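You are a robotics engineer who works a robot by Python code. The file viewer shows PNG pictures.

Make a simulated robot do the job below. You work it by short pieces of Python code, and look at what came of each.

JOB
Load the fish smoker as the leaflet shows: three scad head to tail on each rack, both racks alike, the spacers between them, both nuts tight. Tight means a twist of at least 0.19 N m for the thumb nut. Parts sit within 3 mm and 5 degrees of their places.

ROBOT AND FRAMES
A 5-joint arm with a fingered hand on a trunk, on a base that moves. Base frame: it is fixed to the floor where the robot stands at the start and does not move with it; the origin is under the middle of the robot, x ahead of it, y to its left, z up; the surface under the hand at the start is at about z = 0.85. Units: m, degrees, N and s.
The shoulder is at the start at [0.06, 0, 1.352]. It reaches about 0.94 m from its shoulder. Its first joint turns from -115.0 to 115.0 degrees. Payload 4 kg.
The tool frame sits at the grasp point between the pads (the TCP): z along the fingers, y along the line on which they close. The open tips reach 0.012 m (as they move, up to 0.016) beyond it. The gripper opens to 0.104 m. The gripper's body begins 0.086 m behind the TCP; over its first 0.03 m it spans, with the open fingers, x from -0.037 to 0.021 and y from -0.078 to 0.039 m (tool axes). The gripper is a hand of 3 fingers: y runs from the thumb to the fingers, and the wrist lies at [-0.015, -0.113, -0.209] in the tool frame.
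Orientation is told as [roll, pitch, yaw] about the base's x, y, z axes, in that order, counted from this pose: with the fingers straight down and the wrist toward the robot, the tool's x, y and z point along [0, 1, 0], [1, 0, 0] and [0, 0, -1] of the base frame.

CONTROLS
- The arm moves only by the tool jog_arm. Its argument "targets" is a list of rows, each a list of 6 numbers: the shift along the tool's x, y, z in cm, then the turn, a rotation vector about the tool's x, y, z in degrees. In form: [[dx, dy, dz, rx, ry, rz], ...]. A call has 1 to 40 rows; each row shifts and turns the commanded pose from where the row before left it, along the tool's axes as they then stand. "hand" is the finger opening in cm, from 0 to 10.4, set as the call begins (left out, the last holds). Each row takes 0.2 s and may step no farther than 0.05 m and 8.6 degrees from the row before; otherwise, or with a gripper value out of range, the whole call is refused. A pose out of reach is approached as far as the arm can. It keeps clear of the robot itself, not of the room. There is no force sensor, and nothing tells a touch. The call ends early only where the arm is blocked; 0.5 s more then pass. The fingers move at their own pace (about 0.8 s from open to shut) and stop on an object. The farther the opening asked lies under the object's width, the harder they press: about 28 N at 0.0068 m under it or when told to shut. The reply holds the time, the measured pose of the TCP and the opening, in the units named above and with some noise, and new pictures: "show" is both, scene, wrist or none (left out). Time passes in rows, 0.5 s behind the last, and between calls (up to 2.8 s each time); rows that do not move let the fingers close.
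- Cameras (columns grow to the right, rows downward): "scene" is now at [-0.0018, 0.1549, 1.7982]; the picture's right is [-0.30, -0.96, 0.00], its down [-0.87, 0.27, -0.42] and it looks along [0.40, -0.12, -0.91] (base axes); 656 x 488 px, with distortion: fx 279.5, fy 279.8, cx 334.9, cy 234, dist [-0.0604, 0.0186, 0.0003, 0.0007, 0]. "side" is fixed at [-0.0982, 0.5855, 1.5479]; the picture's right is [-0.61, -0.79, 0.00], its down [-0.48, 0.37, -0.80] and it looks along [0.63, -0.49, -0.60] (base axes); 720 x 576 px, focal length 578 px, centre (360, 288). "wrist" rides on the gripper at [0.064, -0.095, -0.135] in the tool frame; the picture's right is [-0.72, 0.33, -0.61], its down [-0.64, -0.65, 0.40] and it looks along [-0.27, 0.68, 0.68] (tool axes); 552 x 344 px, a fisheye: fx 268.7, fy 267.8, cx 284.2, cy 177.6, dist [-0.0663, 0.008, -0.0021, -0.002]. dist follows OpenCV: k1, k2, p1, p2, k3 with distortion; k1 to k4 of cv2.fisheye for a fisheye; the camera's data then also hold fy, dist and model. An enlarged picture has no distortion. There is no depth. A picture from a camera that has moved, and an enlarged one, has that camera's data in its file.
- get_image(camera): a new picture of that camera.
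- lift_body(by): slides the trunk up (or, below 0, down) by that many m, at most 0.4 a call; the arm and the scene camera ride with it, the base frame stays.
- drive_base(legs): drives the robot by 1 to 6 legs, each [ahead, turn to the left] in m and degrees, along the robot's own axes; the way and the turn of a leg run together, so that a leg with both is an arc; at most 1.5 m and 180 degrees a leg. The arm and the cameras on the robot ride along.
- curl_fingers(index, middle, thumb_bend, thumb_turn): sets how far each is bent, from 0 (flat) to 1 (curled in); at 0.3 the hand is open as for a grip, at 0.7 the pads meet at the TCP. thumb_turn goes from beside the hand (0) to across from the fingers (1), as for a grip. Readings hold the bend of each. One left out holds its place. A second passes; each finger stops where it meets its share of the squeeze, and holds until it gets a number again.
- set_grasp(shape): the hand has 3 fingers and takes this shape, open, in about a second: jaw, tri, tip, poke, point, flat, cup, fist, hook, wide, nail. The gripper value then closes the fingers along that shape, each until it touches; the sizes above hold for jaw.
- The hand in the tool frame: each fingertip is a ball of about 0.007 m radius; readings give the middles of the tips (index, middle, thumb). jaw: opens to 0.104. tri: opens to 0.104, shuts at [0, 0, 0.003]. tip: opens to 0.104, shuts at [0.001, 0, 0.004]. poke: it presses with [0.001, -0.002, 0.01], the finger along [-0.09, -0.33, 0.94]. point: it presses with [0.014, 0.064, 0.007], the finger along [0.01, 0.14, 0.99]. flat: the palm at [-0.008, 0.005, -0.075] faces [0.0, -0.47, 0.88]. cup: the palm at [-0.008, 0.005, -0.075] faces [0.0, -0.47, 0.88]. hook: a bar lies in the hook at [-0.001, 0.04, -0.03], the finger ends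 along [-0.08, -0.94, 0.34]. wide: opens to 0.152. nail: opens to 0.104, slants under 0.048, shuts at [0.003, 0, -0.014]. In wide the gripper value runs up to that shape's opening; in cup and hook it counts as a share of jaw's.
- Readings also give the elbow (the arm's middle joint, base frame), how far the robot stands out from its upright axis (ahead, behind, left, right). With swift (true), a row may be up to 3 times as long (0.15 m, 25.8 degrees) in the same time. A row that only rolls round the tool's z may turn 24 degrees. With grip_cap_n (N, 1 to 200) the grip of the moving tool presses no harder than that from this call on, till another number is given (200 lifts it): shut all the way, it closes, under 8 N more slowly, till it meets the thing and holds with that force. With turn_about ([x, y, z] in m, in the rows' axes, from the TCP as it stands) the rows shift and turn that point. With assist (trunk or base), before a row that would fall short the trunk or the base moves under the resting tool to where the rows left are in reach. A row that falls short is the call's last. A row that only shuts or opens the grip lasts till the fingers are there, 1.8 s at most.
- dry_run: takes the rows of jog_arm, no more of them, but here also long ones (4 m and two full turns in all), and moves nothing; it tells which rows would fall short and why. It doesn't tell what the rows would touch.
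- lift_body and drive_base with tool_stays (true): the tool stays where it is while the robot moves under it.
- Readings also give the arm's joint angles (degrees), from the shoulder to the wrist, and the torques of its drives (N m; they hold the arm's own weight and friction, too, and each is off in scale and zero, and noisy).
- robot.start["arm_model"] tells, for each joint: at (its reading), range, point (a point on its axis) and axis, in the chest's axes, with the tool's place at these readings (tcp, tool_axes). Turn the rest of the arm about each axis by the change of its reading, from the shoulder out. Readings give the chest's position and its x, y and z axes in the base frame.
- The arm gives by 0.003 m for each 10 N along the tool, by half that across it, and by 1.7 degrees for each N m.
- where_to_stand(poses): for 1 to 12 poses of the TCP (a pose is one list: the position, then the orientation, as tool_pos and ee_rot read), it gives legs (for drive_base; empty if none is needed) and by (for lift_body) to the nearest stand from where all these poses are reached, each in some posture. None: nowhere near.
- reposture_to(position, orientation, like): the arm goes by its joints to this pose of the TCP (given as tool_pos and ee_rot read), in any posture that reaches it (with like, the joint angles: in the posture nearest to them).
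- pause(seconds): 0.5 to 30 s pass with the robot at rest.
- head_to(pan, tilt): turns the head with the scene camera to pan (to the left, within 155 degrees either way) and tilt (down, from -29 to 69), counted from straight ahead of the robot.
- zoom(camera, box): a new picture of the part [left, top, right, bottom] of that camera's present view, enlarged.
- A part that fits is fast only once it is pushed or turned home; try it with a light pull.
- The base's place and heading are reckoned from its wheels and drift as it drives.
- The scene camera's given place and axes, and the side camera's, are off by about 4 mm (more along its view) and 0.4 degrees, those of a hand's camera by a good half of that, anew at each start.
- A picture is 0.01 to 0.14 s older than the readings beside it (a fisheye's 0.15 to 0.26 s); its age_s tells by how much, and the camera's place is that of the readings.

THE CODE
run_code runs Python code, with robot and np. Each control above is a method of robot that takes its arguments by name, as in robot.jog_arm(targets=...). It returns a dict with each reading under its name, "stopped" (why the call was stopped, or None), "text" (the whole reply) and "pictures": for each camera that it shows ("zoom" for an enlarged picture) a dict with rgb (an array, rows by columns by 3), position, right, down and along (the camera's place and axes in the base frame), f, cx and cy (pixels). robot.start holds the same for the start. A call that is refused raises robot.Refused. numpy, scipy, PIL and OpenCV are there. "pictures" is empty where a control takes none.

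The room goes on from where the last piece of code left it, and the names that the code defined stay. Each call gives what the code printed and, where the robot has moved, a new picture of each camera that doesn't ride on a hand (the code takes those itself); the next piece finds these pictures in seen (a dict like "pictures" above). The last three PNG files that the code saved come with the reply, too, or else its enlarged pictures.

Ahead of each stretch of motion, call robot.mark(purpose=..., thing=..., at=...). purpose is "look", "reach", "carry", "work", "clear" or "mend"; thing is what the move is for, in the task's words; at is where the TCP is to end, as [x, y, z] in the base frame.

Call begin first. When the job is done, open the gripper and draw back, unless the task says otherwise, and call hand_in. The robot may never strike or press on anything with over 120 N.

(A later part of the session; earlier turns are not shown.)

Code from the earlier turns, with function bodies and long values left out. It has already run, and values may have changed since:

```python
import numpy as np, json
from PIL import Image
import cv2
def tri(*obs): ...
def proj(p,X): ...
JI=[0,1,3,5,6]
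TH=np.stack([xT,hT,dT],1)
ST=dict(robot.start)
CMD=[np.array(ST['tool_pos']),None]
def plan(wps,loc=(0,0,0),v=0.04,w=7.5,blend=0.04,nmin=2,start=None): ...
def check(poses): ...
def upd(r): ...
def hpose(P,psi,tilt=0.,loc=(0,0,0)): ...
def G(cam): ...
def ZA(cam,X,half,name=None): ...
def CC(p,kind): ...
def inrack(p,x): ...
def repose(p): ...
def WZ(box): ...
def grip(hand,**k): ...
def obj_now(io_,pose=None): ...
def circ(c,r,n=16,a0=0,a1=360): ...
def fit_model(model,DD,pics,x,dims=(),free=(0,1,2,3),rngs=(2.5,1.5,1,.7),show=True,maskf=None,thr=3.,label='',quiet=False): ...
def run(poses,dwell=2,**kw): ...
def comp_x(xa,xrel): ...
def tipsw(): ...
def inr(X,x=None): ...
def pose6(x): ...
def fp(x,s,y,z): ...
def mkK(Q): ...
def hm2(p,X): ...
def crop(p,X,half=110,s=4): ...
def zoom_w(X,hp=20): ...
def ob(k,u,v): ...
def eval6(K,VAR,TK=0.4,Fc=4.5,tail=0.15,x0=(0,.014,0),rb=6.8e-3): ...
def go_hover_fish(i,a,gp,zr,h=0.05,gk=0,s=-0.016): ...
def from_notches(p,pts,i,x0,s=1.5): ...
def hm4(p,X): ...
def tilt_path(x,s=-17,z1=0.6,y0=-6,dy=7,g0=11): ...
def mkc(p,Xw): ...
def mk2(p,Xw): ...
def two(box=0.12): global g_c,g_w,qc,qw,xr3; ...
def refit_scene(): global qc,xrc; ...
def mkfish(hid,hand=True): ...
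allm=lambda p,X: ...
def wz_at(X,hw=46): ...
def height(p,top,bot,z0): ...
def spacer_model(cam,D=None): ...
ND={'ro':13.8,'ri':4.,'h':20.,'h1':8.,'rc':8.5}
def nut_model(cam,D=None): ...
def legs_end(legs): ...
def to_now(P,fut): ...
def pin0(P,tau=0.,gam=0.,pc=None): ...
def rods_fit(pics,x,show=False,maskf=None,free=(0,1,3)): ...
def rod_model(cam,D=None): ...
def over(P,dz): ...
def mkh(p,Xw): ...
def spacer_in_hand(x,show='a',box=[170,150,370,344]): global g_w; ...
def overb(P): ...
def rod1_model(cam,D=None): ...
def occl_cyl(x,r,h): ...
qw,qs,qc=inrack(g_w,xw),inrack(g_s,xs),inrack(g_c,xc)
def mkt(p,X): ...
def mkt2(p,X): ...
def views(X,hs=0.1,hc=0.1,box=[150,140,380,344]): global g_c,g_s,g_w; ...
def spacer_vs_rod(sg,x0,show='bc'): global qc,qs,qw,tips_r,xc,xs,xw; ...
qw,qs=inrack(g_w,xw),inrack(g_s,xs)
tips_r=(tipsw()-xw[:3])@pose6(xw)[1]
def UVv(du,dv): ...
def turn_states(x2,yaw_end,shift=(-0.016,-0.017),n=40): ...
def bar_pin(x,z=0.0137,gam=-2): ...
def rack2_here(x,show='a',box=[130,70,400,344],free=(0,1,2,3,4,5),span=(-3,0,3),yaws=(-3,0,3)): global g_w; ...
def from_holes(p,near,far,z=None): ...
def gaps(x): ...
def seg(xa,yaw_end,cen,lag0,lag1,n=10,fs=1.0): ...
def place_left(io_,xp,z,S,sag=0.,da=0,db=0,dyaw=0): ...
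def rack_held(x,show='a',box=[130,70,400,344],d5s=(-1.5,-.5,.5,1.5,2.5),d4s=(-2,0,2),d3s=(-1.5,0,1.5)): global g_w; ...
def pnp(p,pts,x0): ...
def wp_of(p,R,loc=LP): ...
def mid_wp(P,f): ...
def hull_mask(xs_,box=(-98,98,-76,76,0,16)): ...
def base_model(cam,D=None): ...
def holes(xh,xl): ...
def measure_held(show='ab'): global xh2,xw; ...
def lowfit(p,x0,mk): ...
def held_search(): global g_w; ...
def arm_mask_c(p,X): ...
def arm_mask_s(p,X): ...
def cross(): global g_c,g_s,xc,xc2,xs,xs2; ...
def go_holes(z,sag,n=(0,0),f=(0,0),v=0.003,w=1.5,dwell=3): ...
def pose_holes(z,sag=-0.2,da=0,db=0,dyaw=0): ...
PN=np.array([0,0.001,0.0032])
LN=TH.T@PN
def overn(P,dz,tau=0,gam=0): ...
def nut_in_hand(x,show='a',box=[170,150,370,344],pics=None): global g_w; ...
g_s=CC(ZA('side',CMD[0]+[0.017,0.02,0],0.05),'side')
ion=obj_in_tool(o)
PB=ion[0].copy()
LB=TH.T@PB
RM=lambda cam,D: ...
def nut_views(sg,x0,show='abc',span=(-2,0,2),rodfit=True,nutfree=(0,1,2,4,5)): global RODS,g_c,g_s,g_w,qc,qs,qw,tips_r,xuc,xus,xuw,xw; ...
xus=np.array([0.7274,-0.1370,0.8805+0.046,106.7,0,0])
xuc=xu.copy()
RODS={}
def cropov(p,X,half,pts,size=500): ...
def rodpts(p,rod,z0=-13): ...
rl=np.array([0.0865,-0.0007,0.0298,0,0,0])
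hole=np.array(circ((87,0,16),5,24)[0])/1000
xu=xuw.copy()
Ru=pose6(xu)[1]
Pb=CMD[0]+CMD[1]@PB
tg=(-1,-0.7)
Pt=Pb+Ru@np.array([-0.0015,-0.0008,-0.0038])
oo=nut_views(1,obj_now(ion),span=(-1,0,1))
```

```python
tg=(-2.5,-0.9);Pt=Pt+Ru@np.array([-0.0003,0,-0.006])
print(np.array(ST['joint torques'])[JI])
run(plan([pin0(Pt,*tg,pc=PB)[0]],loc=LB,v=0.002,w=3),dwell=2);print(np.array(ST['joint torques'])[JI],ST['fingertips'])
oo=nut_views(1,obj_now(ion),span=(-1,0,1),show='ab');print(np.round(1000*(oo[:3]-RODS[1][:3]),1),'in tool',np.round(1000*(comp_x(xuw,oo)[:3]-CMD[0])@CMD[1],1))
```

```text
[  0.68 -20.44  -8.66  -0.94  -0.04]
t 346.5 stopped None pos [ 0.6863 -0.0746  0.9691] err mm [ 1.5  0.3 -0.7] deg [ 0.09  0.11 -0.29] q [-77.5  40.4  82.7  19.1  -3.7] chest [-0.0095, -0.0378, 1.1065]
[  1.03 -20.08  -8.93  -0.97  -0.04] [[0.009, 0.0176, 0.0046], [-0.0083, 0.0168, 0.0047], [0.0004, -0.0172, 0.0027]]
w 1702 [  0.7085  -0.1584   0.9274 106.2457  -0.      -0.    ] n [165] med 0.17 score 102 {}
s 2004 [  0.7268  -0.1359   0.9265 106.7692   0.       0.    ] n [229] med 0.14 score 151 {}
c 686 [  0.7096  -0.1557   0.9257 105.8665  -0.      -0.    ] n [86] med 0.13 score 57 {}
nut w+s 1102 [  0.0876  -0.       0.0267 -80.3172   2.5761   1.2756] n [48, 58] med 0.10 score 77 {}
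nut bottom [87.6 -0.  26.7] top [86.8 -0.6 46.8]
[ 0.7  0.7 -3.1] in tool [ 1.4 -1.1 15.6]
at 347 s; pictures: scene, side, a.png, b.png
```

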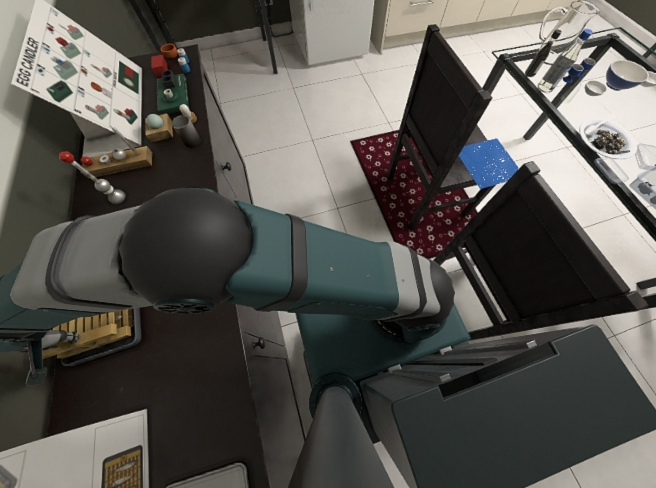

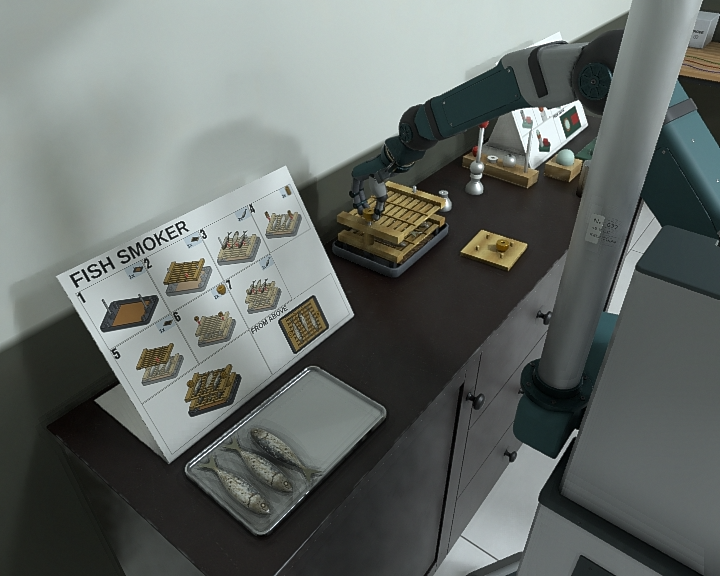

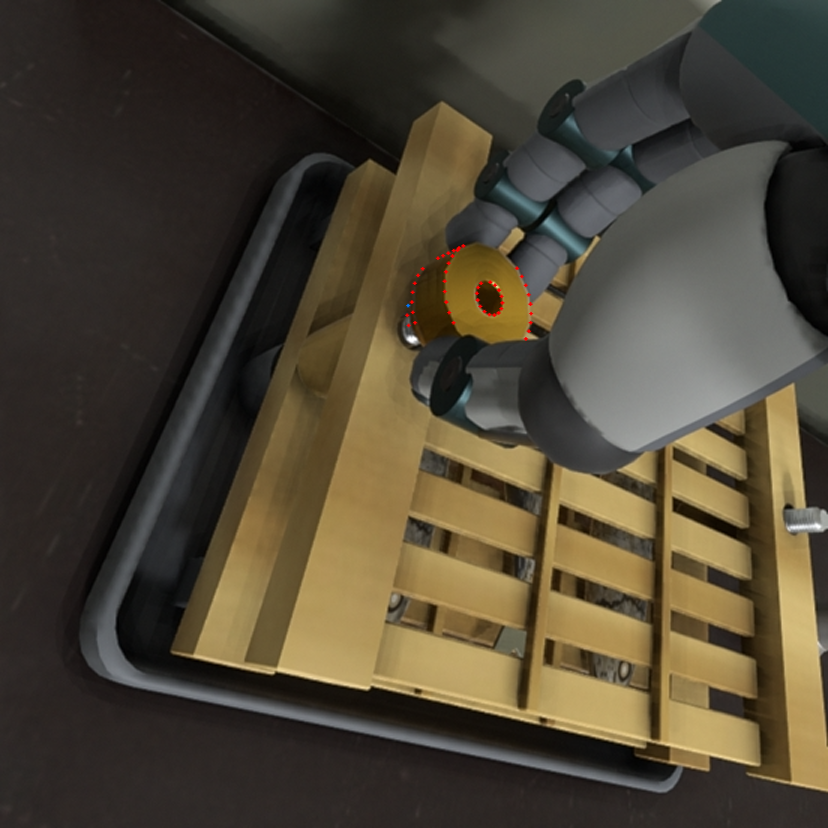

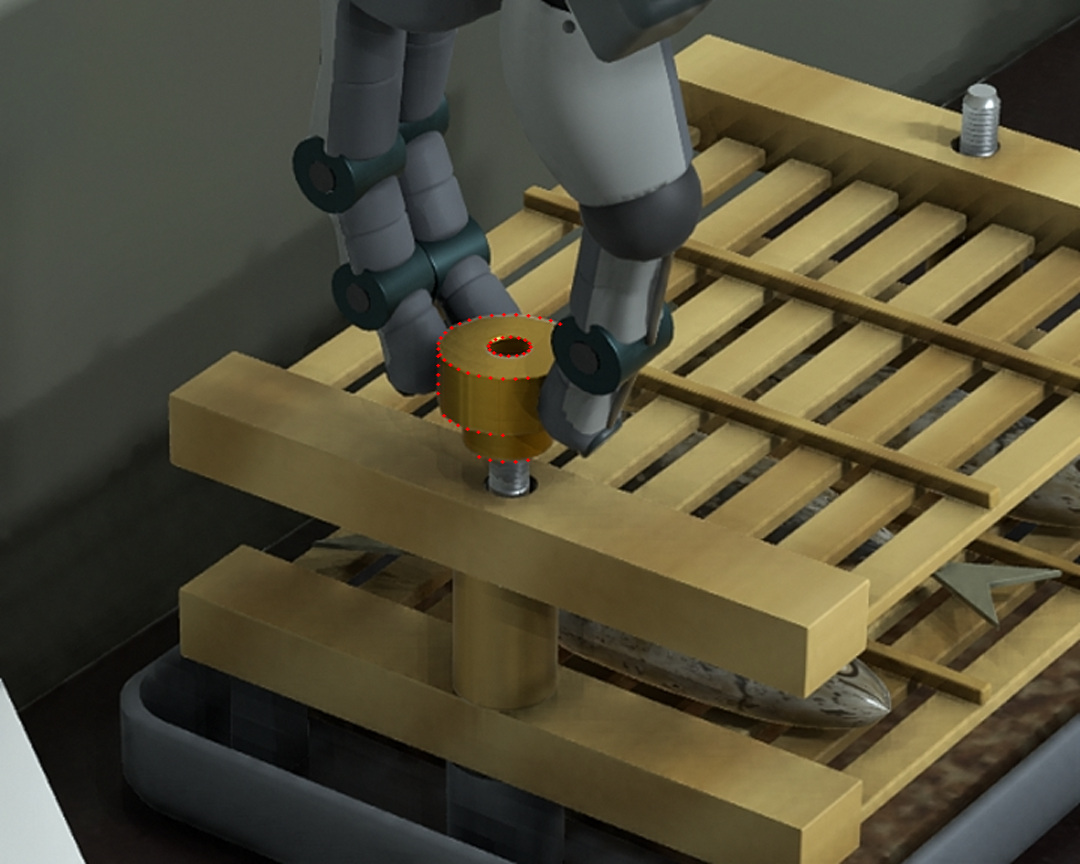

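```python
def nut_height(sg,z0,show=False):
    global g_s,qs,tips_r
    g_s=CC(ZA('side',fp(xu,sg*75,0,20)+[0.017,0.02,0],0.09),'side');qs=inrack(g_s,xus);tips_r=(tipsw()-xuw[:3])@pose6(xuw)[1]
    x0=np.r_[RODS[sg][:2]+[0.0003,0.0002],z0/1000,0,0,0]
    res=[fit_model(nut_model,ND,[qs],x0+[0,0,dz/1e3,0,0,0],free=(1,2),show=False,quiet=True,maskf=mkt,rngs=(1.5,1,.7)) for dz in(-2,-1,0,1,2,3,4)]
    b=max(res,key=lambda q:q[2]);o=fit_model(nut_model,ND,[qs],b[0],free=(1,2),show=show,maskf=mkt,rngs=(.7,),quiet=True)[0]
    print('nut bottom over rack top %.1f mm, b %.1f, score %.0f'%(o[2]*1000-16,o[1]*1000,b[2]));return o[2]*1000
z=nut_height(1,26.7);z_exp=z
for k in range(3):
    Pt=Pt+Ru@np.array([-0.0001,-0.0001,-0.003]);z_exp-=3
    run(plan([pin0(Pt,*tg,pc=PB)[0]],loc=LB,v=0.003,w=3,nmin=1),dwell=2);print(np.array(ST['joint torques'])[JI])
    z=nut_height(1,z_exp,show='a')
    if z-z_exp>1.3: break
print(z,z_exp)
```

```text
nut bottom over rack top 11.1 mm, b -0.4, score 34
t 347.6 stopped None pos [ 0.686  -0.0747  0.9664] err mm [ 1.   0.2 -0.4] deg [ 0.09  0.11 -0.28] q [-77.5  40.6  82.8  18.8  -3.7] chest [-0.009, -0.0374, 1.1054]
[  1.63 -20.02  -9.01  -1.09  -0.11]
nut bottom over rack top 8.5 mm, b -0.2, score 45
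t 348.7 stopped None pos [ 0.6856 -0.0745  0.9632] err mm [ 0.5  0.5 -0.6] deg [ 0.09  0.11 -0.24] q [-77.4  40.7  83.1  18.4  -3.7] chest [-0.009, -0.0372, 1.1054]
[  2.86 -20.09  -8.9   -0.98  -0.18]
nut bottom over rack top 5.6 mm, b -0.1, score 46
t 349.8 stopped None pos [ 0.6854 -0.0745  0.9627] err mm [0.2 0.6 1.9] deg [ 0.31 -0.08 -0.31] q [-77.4  40.7  83.3  18.   -3.7] chest [-0.0092, -0.0372, 1.1054]
[  2.96 -17.46  -6.66  -0.32  -0.2 ]
nut bottom over rack top 5.6 mm, b -0.1, score 50
21.564738748128967 18.083627419642724
at 350 s; pictures: scene, side, a.png
```

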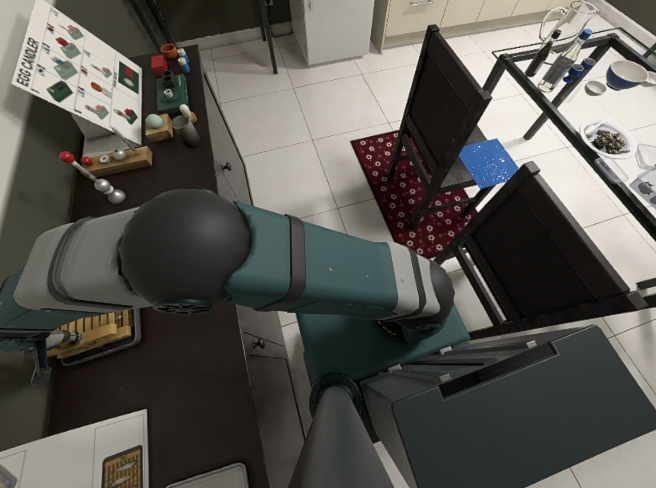

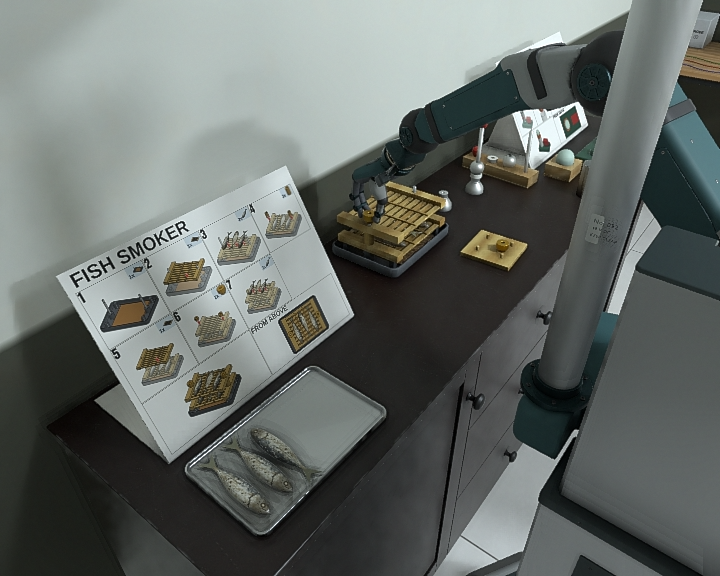

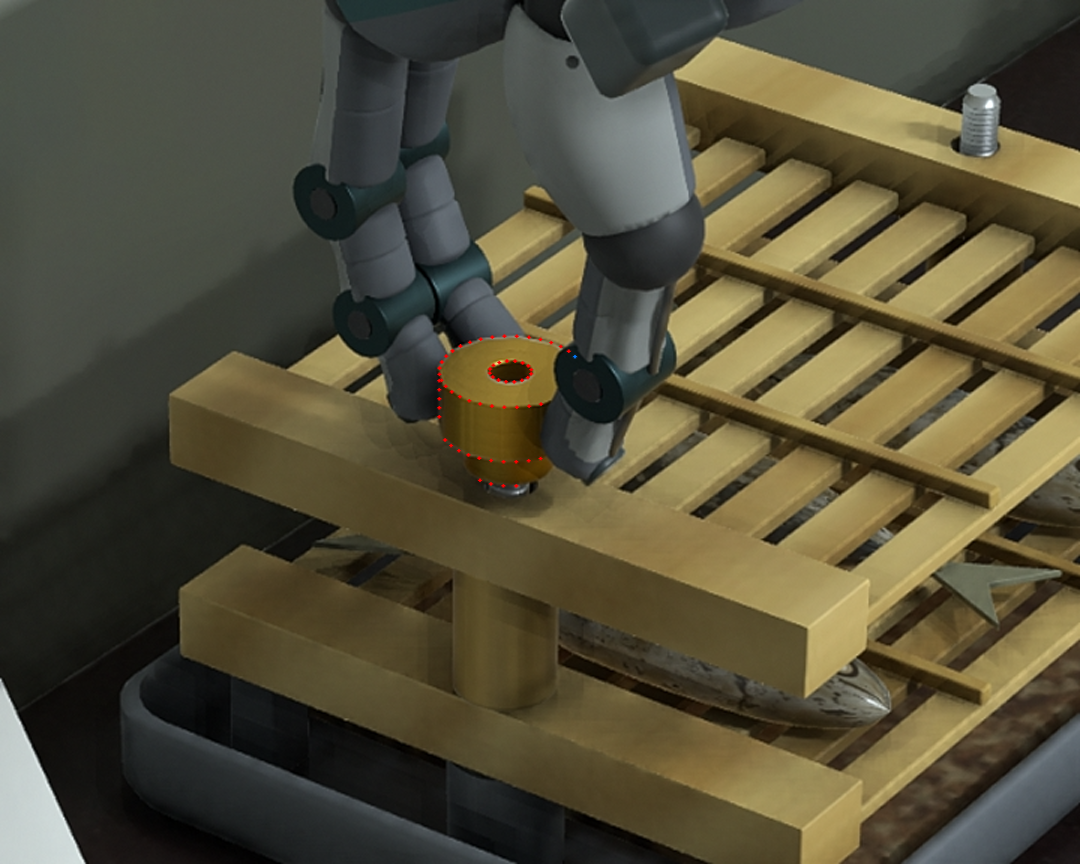

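```python
Pn_=CMD[0]+CMD[1]@PN+Ru@np.array([0.0004,0,0.0005])
print(inr(Pn_,xuw))
robot.mark(purpose='work',thing='thumb nut',at=list(map(float,Pn_)))
wps=[pin0(Pn_,t,-0.9,pc=PN)[0] for t in np.linspace(-2.5,22,6)[1:]];print(pin0(Pn_,-2.5,-.9,pc=PN)[1]['phi'],pin0(Pn_,22,-.9,pc=PN)[1]['phi'])
ps=plan(wps,loc=LN,v=0.02,w=5,blend=0);check(ps)
def tq(): return np.array(ST['joint torques'])[JI]
run(ps,dwell=2);print(tq(),ST['fingertips'])
z=nut_height(1,21.3,show='b')
g_w=WZ([200,190,340,330]);Image.fromarray(cv2.resize(g_w['rgb'],None,fx=1.4,fy=1.4,interpolation=cv2.INTER_CUBIC)).save('a.png')
```

```text
[86.5 -2.  30.6]
3.948172818365296 -26.99477163738901
n 10 reach 0.536..0.568 roll [  2. -33.] az [ 1. -1.]
t 352.3 stopped None pos [ 0.6847 -0.0755  0.9616] err mm [ 0.  -0.2  0.6] deg [ 0.    0.22 -0.01] q [-75.8  38.3  91.7   7.1  33.4] chest [-0.0092, -0.0373, 1.1054]
[  2.46 -17.5   -7.96  -0.84  -0.11] [[0.0091, 0.0165, 0.0039], [-0.0084, 0.0163, 0.0029], [0.0002, -0.0192, 0.0031]]
nut bottom over rack top 5.5 mm, b 0.1, score 32
at 352 s; pictures: scene, side, b.png, a.png
```

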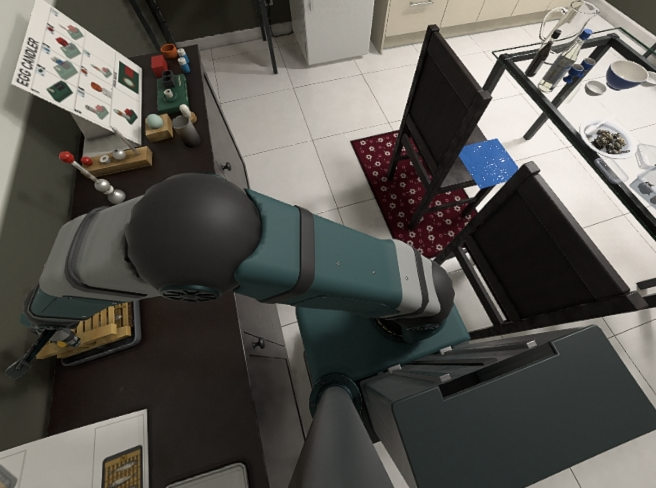

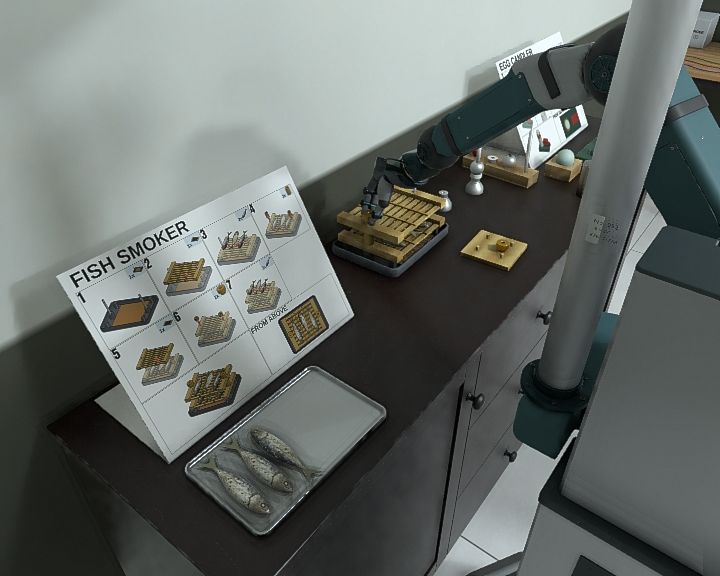

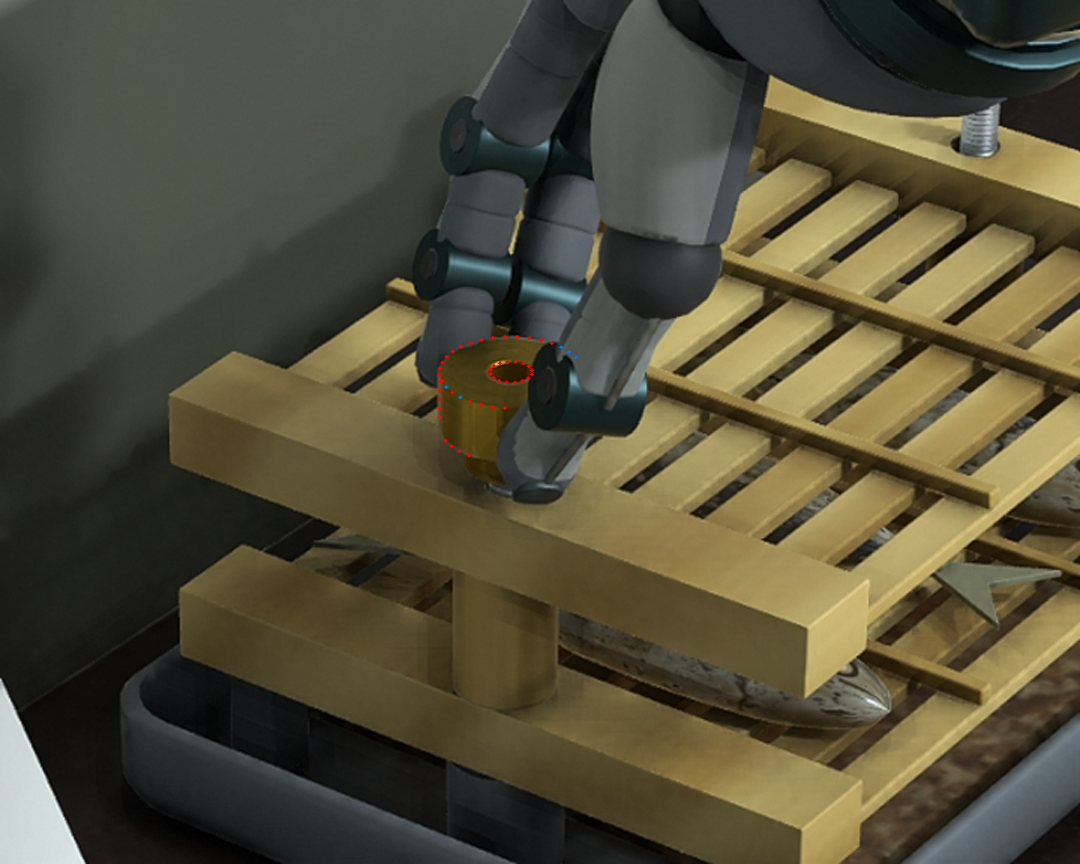

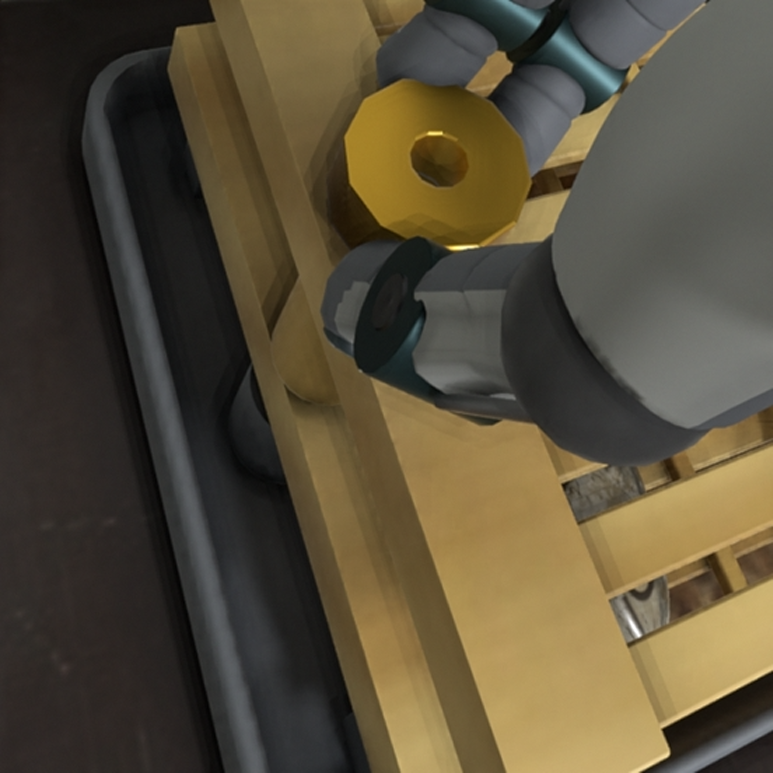

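```python
robot.mark(purpose='reach',thing='thumb nut',at=list(map(float,fp(xu,87,9,49))))
grip(3.8,grip_cap_n=200)
ps=plan([pin0(Pn_+[0,0,0.028],20,-1,pc=PN)[0],pin0(Pn_+[0,0,0.055]+UVv(-0.05,0.01),5,-18,pc=PN)[0]],loc=LN,v=0.02,w=7,blend=0.012);check(ps)
run(ps,dwell=0)
r=robot.set_grasp(shape='point');upd(r);print(r['time_s'],r['fingertips'],r['bend'])
z=nut_height(1,21.3,show='b')
g_w=repose(G('wrist'));Image.fromarray(cv2.resize(g_w['rgb'],None,fx=1.8,fy=1.8,interpolation=cv2.INTER_CUBIC)).save('a.png')
```

```text
t 353.4 width 0.0383 tips [[9.2, 26.1, 3.1], [-8.7, 25.7, 3.7], [-1.4, -26.8, 3.8]] pos [0.6846, -0.076, 0.9606] [  0.57 -19.43  -8.27  -0.93  -0.08]
n 8 reach 0.460..0.540 roll [-33.  -6.] az [-1. -0.]
t 355.4 stopped None pos [ 0.6338 -0.0792  1.0144] err mm [ 0.5 -1.5 -1.4] deg [ 0.08 -0.21 -0.08] q [-76.6  24.6 109.8  -9.9   5.8] chest [-0.009, -0.0376, 1.1054]
357.0 [[0.014, 0.0656, -0.0016], [-0.0103, -0.0076, -0.0523], [0.0188, 0.0345, -0.0271]] [0.27, 0.96, 1.0, 0.64]
nut bottom over rack top 5.5 mm, b -0.1, score 56
at 357 s; pictures: scene, side, b.png, a.png
```

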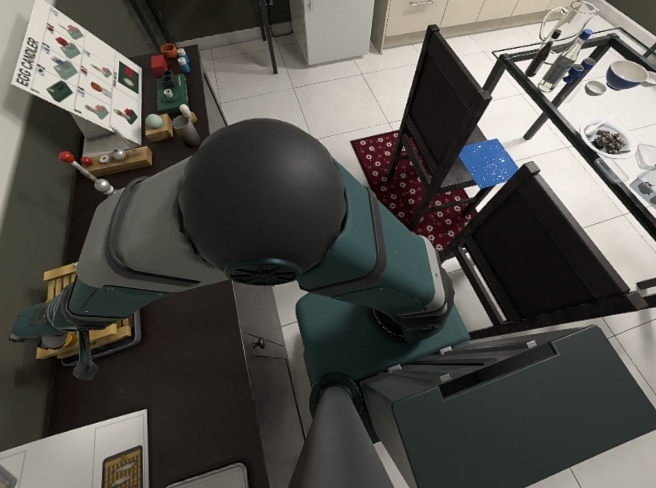

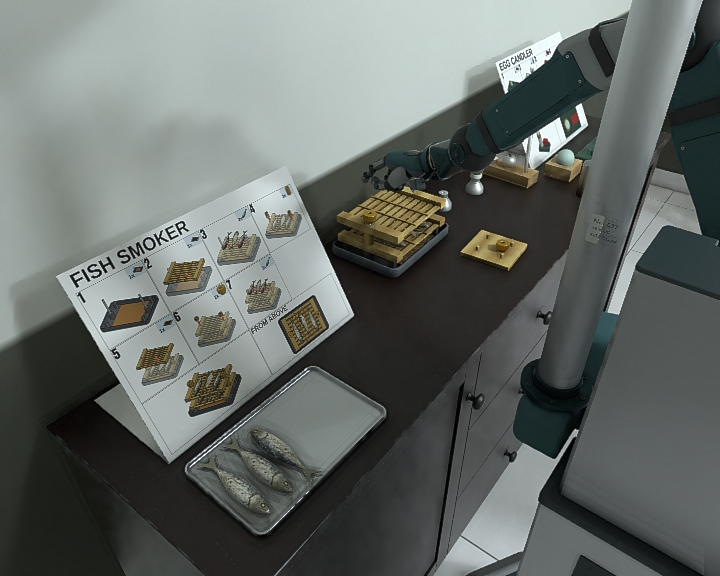

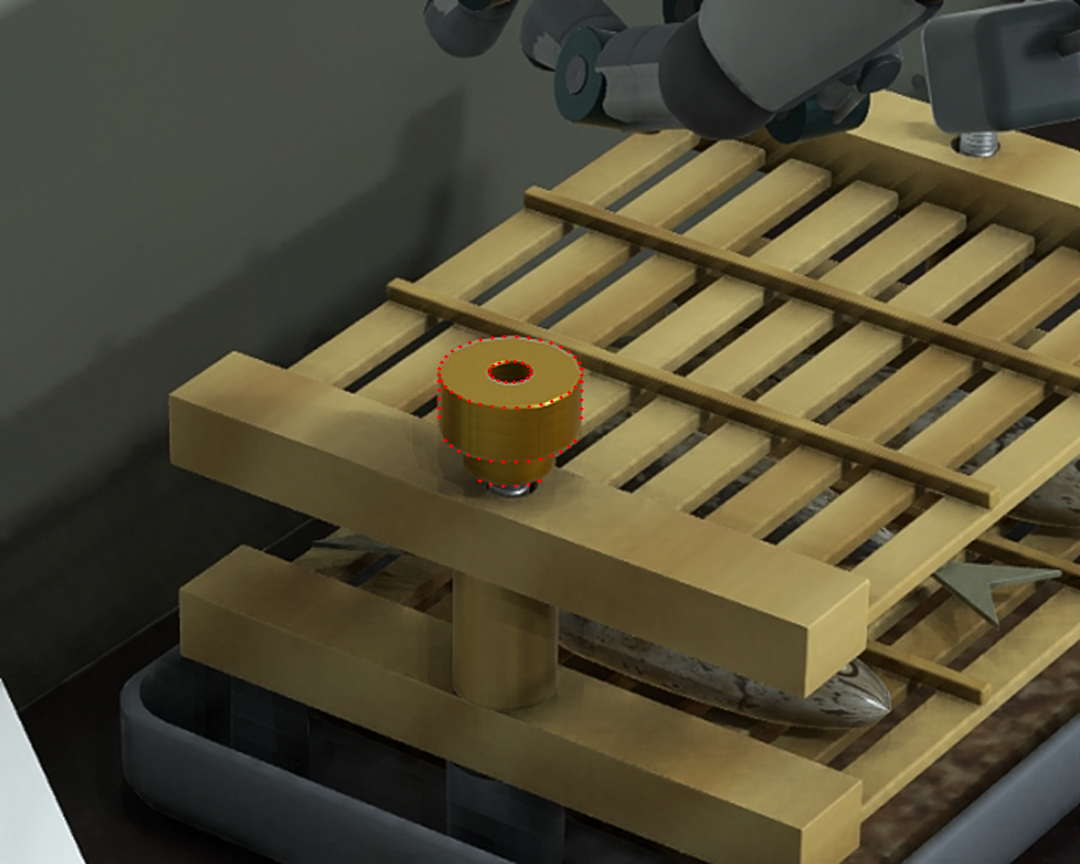

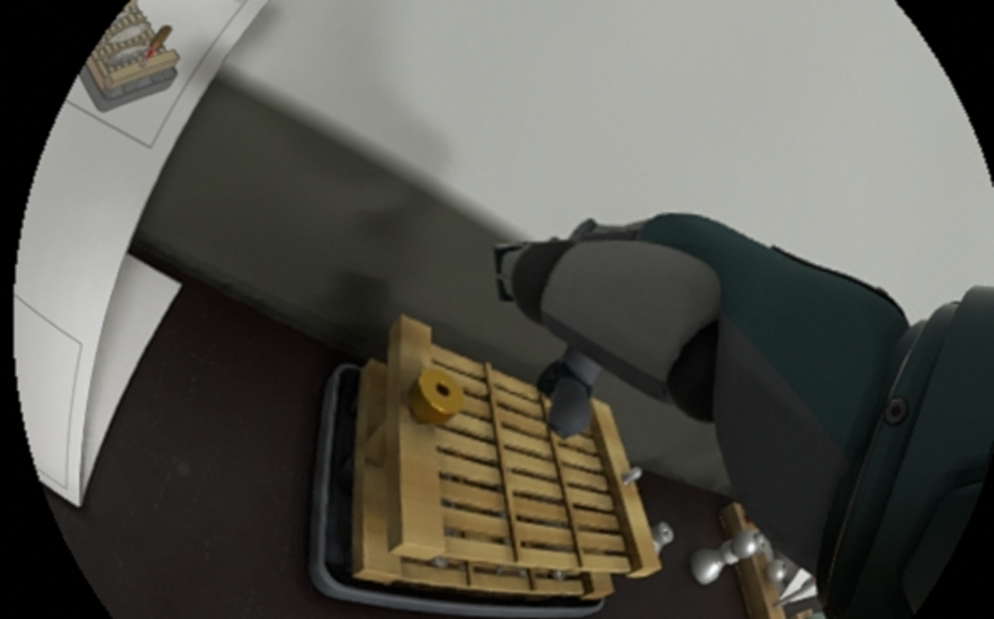

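```python
PI=np.array([0.014,0.0648,-0.001]);LI=TH.T@PI;GI=-22
xu=xuw.copy();xu[2]=0.9265;Ru=pose6(xu)[1]
def tip_wp(sg,th,r,ztop,dz,off=(0,0)):
    P=fp(xu,RODS[sg][0]*1000+off[0]+r*np.cos(np.radians(th)),RODS[sg][1]*1000+off[1]+r*np.sin(np.radians(th)),ztop+7+dz);return pin0(P,0,GI,pc=PI)[0]
ztop=21.5+20.2
print(inr(CMD[0]+CMD[1]@PI,xu))
ps=plan([tip_wp(1,90,9.3,ztop,18),tip_wp(1,90,9.3,ztop,3)],loc=LI,v=0.015,w=5,blend=0.01);check(ps)
run(ps,dwell=2);print(tq(),ST['fingertips'])
z=nut_height(1,21.3)
g_c=CC(ZA('scene',fp(xu,75,0,20),0.1),'scene');qc=inrack(g_c,xuc)
tp=inr(CMD[0]+CMD[1]@PI,xu)/1000
def ballpts(p,c,r=0.007):
    d=c-p['position'];d/=np.linalg.norm(d);e1=np.cross(d,[0,0,1]);e1/=np.linalg.norm(e1);e2=np.cross(d,e1);return np.array([c+r*(np.cos(t)*e1+np.sin(t)*e2) for t in np.linspace(0,6.28,24)])
nx=np.r_[RODS[1][:2],z/1000,0,0,0]
Image.fromarray(np.hstack([cropov(p,tp,40,[(ballpts(p,tp),(255,0,0)),(nut_model(p['position']-nx[:3])[0]+nx[:3],(0,255,0))],700) for p in(qs,qc)])).save('a.png')
```

```text
[ 89.4 -12.2 111.4]
n 7 reach 0.428..0.457 roll [-5.  0.] az [-0. -1.]
t 358.9 stopped None pos [ 0.6183 -0.0903  0.9513] err mm [ 2.3  0.1 -1.7] deg [ 0.19  0.2  -0.13] q [-75.8  30.3 116.2 -25.3   0.3] chest [-0.0089, -0.0376, 1.1054]
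[  0.81 -16.77  -7.28  -1.01  -0.02] [[0.0144, 0.0618, 0.0004], [-0.0102, -0.0072, -0.0573], [0.018, 0.0312, -0.0274]]
nut bottom over rack top 5.6 mm, b -0.2, score 35
at 359 s; pictures: scene, side, a.png
```

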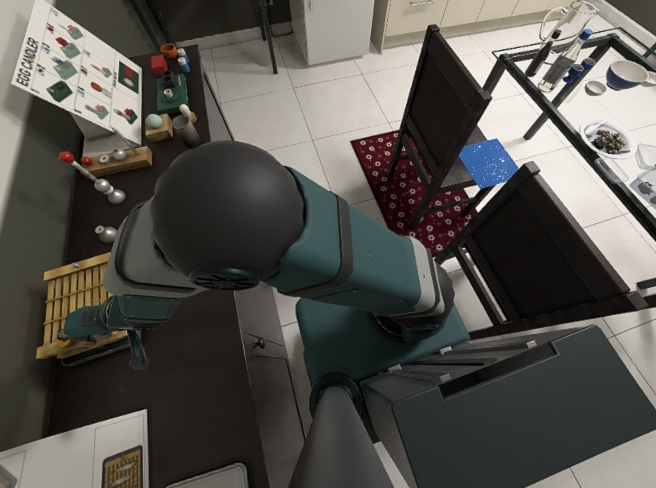

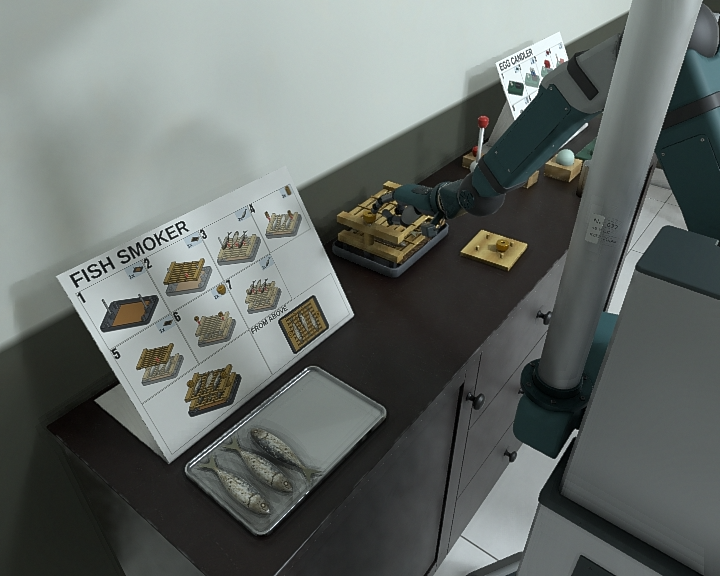

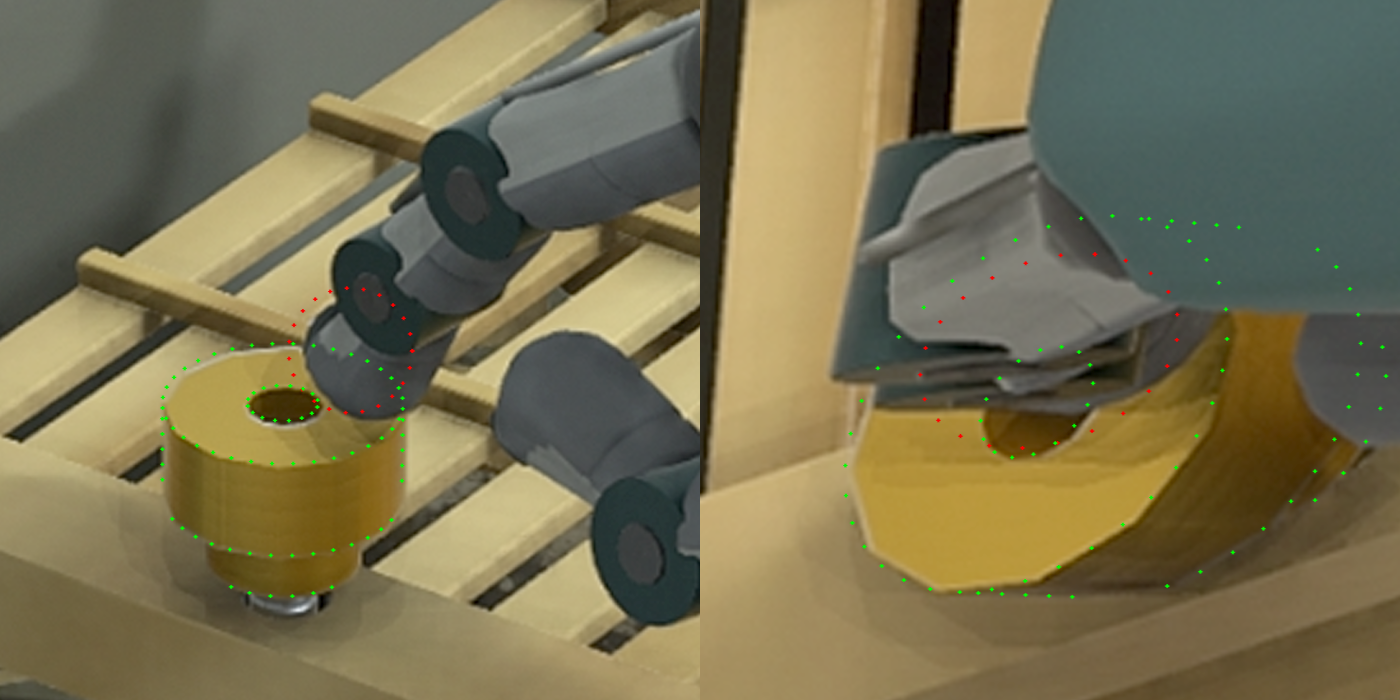

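```python
import inspect
PI=np.array([0.0143,0.062,0.0003]);LI=TH.T@PI
print(inr(tipsw(),xu))
s=ZA('side',fp(xu,80,0,35),0.06,'a.png');c=ZA('scene',fp(xu,80,0,35),0.08,'b.png');w=G('wrist');Image.fromarray(w['rgb']).resize((1104,688),Image.LANCZOS).save('c.png')
print(nut_height(1,21.5))
```

```text
[[ 87.9  10.6  49.3]
 [ 89.7  99.7  76.9]
 [102.8  46.6  63.6]]
nut bottom over rack top 5.6 mm, b -0.2, score 35
21.638557687924486
at 359 s; pictures: a.png, b.png, c.png
```

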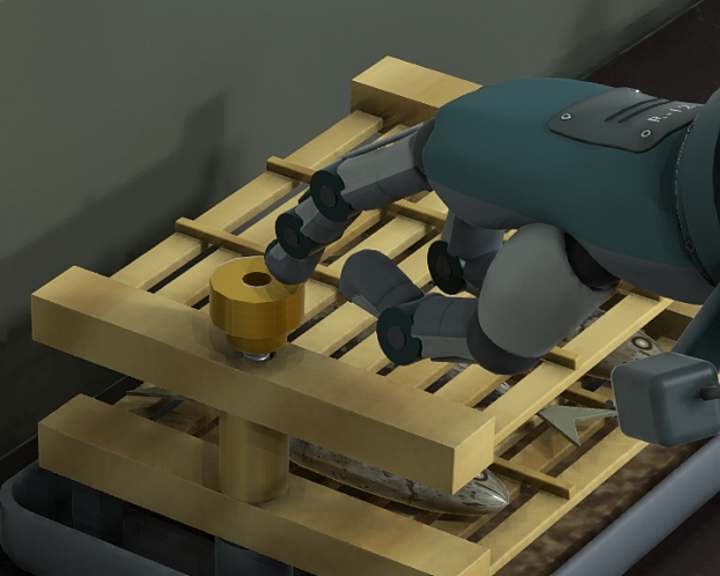

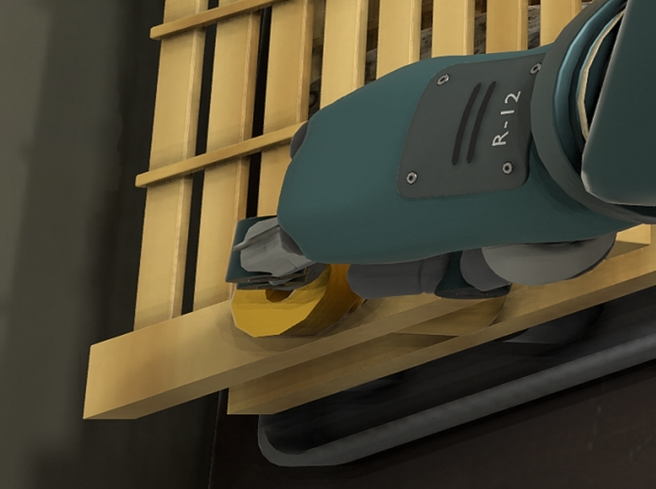

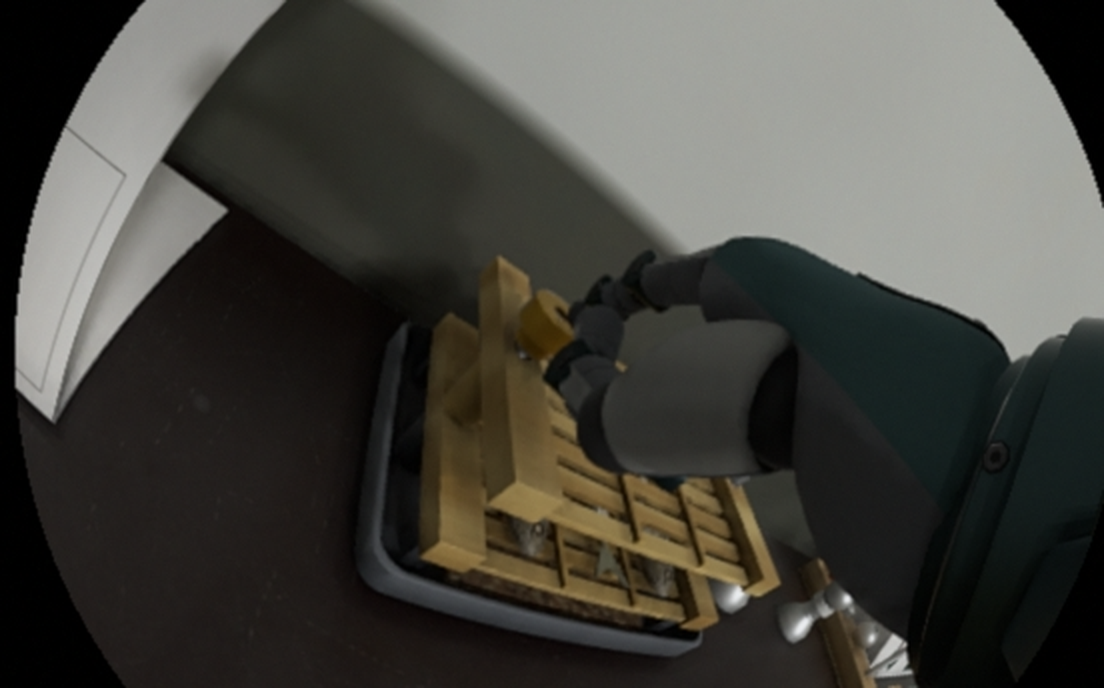

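```python
print('thumb knuckle',inr(tri([CC(s,'side'),repose(w)],[(397,337),(283,186)])[0] if False else np.zeros(3),xu))
def spin_rows(sg,th0,turns,r,z0,z1,dz=-2.0,n=12,off=(0,0)):
    N=int(round(turns*n));out=[]
    for k in range(1,N+1):
        wp=tip_wp(sg,th0-360*k/n,r,z0+(z1-z0)*k/N,dz,off);out.append(hpose(*wp,LI))
    return out
wp=tip_wp(1,90,10,41.7,-2.0)
p0=hpose(*wp,LI);print(inr(p0[0]+p0[1]@PI,xu),np.round(1000*(p0[0]-CMD[0]),1))
ps=[p0]+spin_rows(1,90,1,10,41.7,41.0);check(ps)
```

```text
thumb knuckle [ 350.2  635.9 -926.5]
[86.9  9.3 46.7] [ 1.4 -0.5 -2.7]
n 13 reach 0.429..0.448 roll [0. 0.] az [-1. -1.]
at 359 s; pictures: none, as the robot has not moved
```

```python
X,e=tri((CC(s,'side'),397,337),(repose(w),283,186));print('thumb knuckle',inr(X,xu),e)
robot.mark(purpose='work',thing='left thumb nut (spin it down with a fingertip)',at=[float(v) for v in ps[-1][0]])
r=run(ps,dwell=1);print(ST['fingertips'],tq(),inr(tipsw(),xu)[0])
z=nut_height(1,20.5)
s=ZA('side',fp(xu,80,0,35),0.06,'a.png');c=ZA('scene',fp(xu,80,0,35),0.08,'b.png')
```

```text
thumb knuckle [69.4  4.8 19. ] 0.003160518796948597
t 361.9 stopped None pos [ 0.618  -0.0906  0.9476] err mm [ 0.6  0.3 -2. ] deg [-0.1 -0.2 -0.1] q [-75.8  30.9 116.4 -26.5   0. ] chest [-0.009, -0.0376, 1.1054]
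[[0.0146, 0.0642, -0.0008], [-0.0102, -0.0072, -0.0573], [0.018, 0.0312, -0.0274]] [  0.58 -15.84  -7.15  -0.99  -0.05] [86.7  7.7 47.8]
nut bottom over rack top 5.7 mm, b -0.0, score 34
at 362 s; pictures: scene, side, a.png, b.png
```

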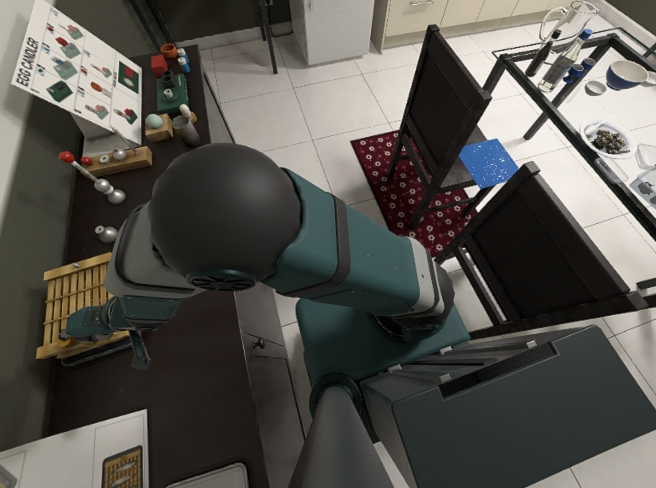

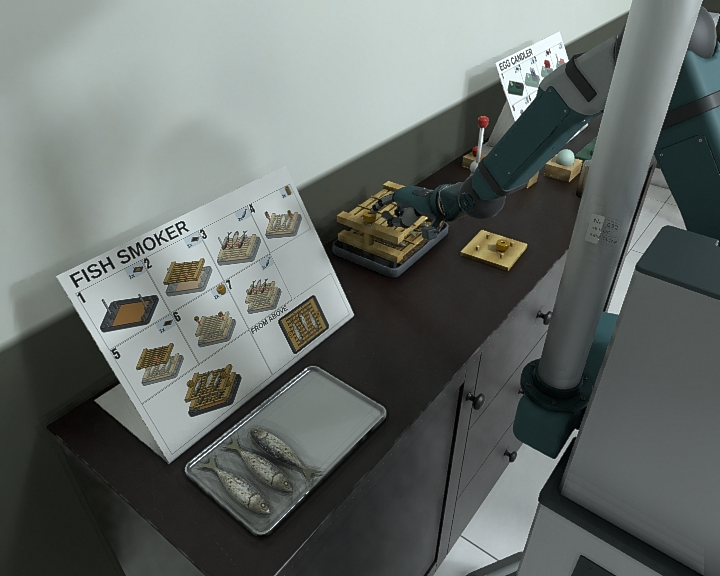

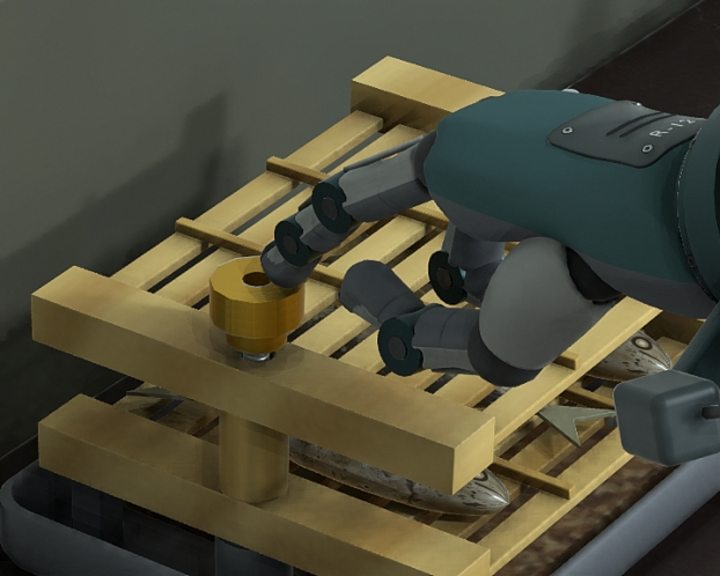

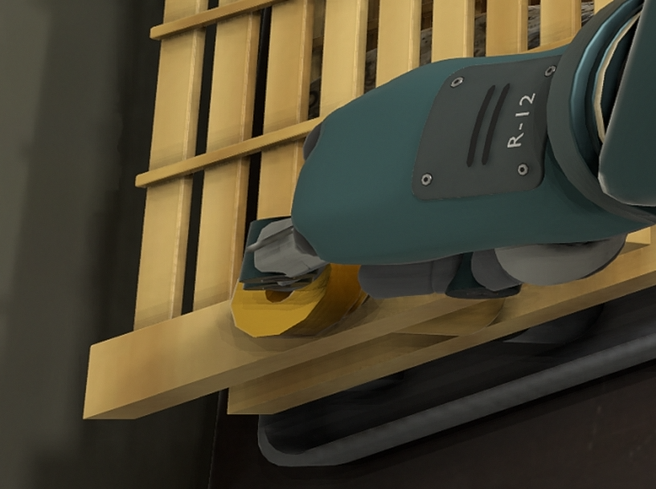

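```python
PI=np.array([0.0146,0.0645,-0.001]);LI=TH.T@PI
p0=hpose(*tip_wp(1,90,10,41.7,-3.5),LI)
ps=[p0]+spin_rows(1,90,1,10,41.7,41.2,dz=-3.5,n=14)
r=run(ps,dwell=1);print(ST['fingertips'],tq(),inr(tipsw(),xu)[0])
z=nut_height(1,20.5)
s=ZA('side',fp(xu,80,0,35),0.06,'a.png');c=ZA('scene',fp(xu,80,0,35),0.08,'b.png')
```

```text
t 365.2 stopped None pos [ 0.6176 -0.0921  0.9482] err mm [ 2.  -1.   2.1] deg [ 0.27 -0.31 -0.22] q [-75.7  31.  116.5 -26.8   0.3] chest [-0.0091, -0.0377, 1.1054]
[[0.0119, 0.063, -0.0001], [-0.0102, -0.0072, -0.0573], [0.018, 0.0312, -0.0274]] [ -0.1  -14.12  -4.96  -0.03  -0.12] [84.6 11.1 43.3]
nut bottom over rack top 5.6 mm, b -0.1, score 41
at 365 s; pictures: scene, side, a.png, b.png
```

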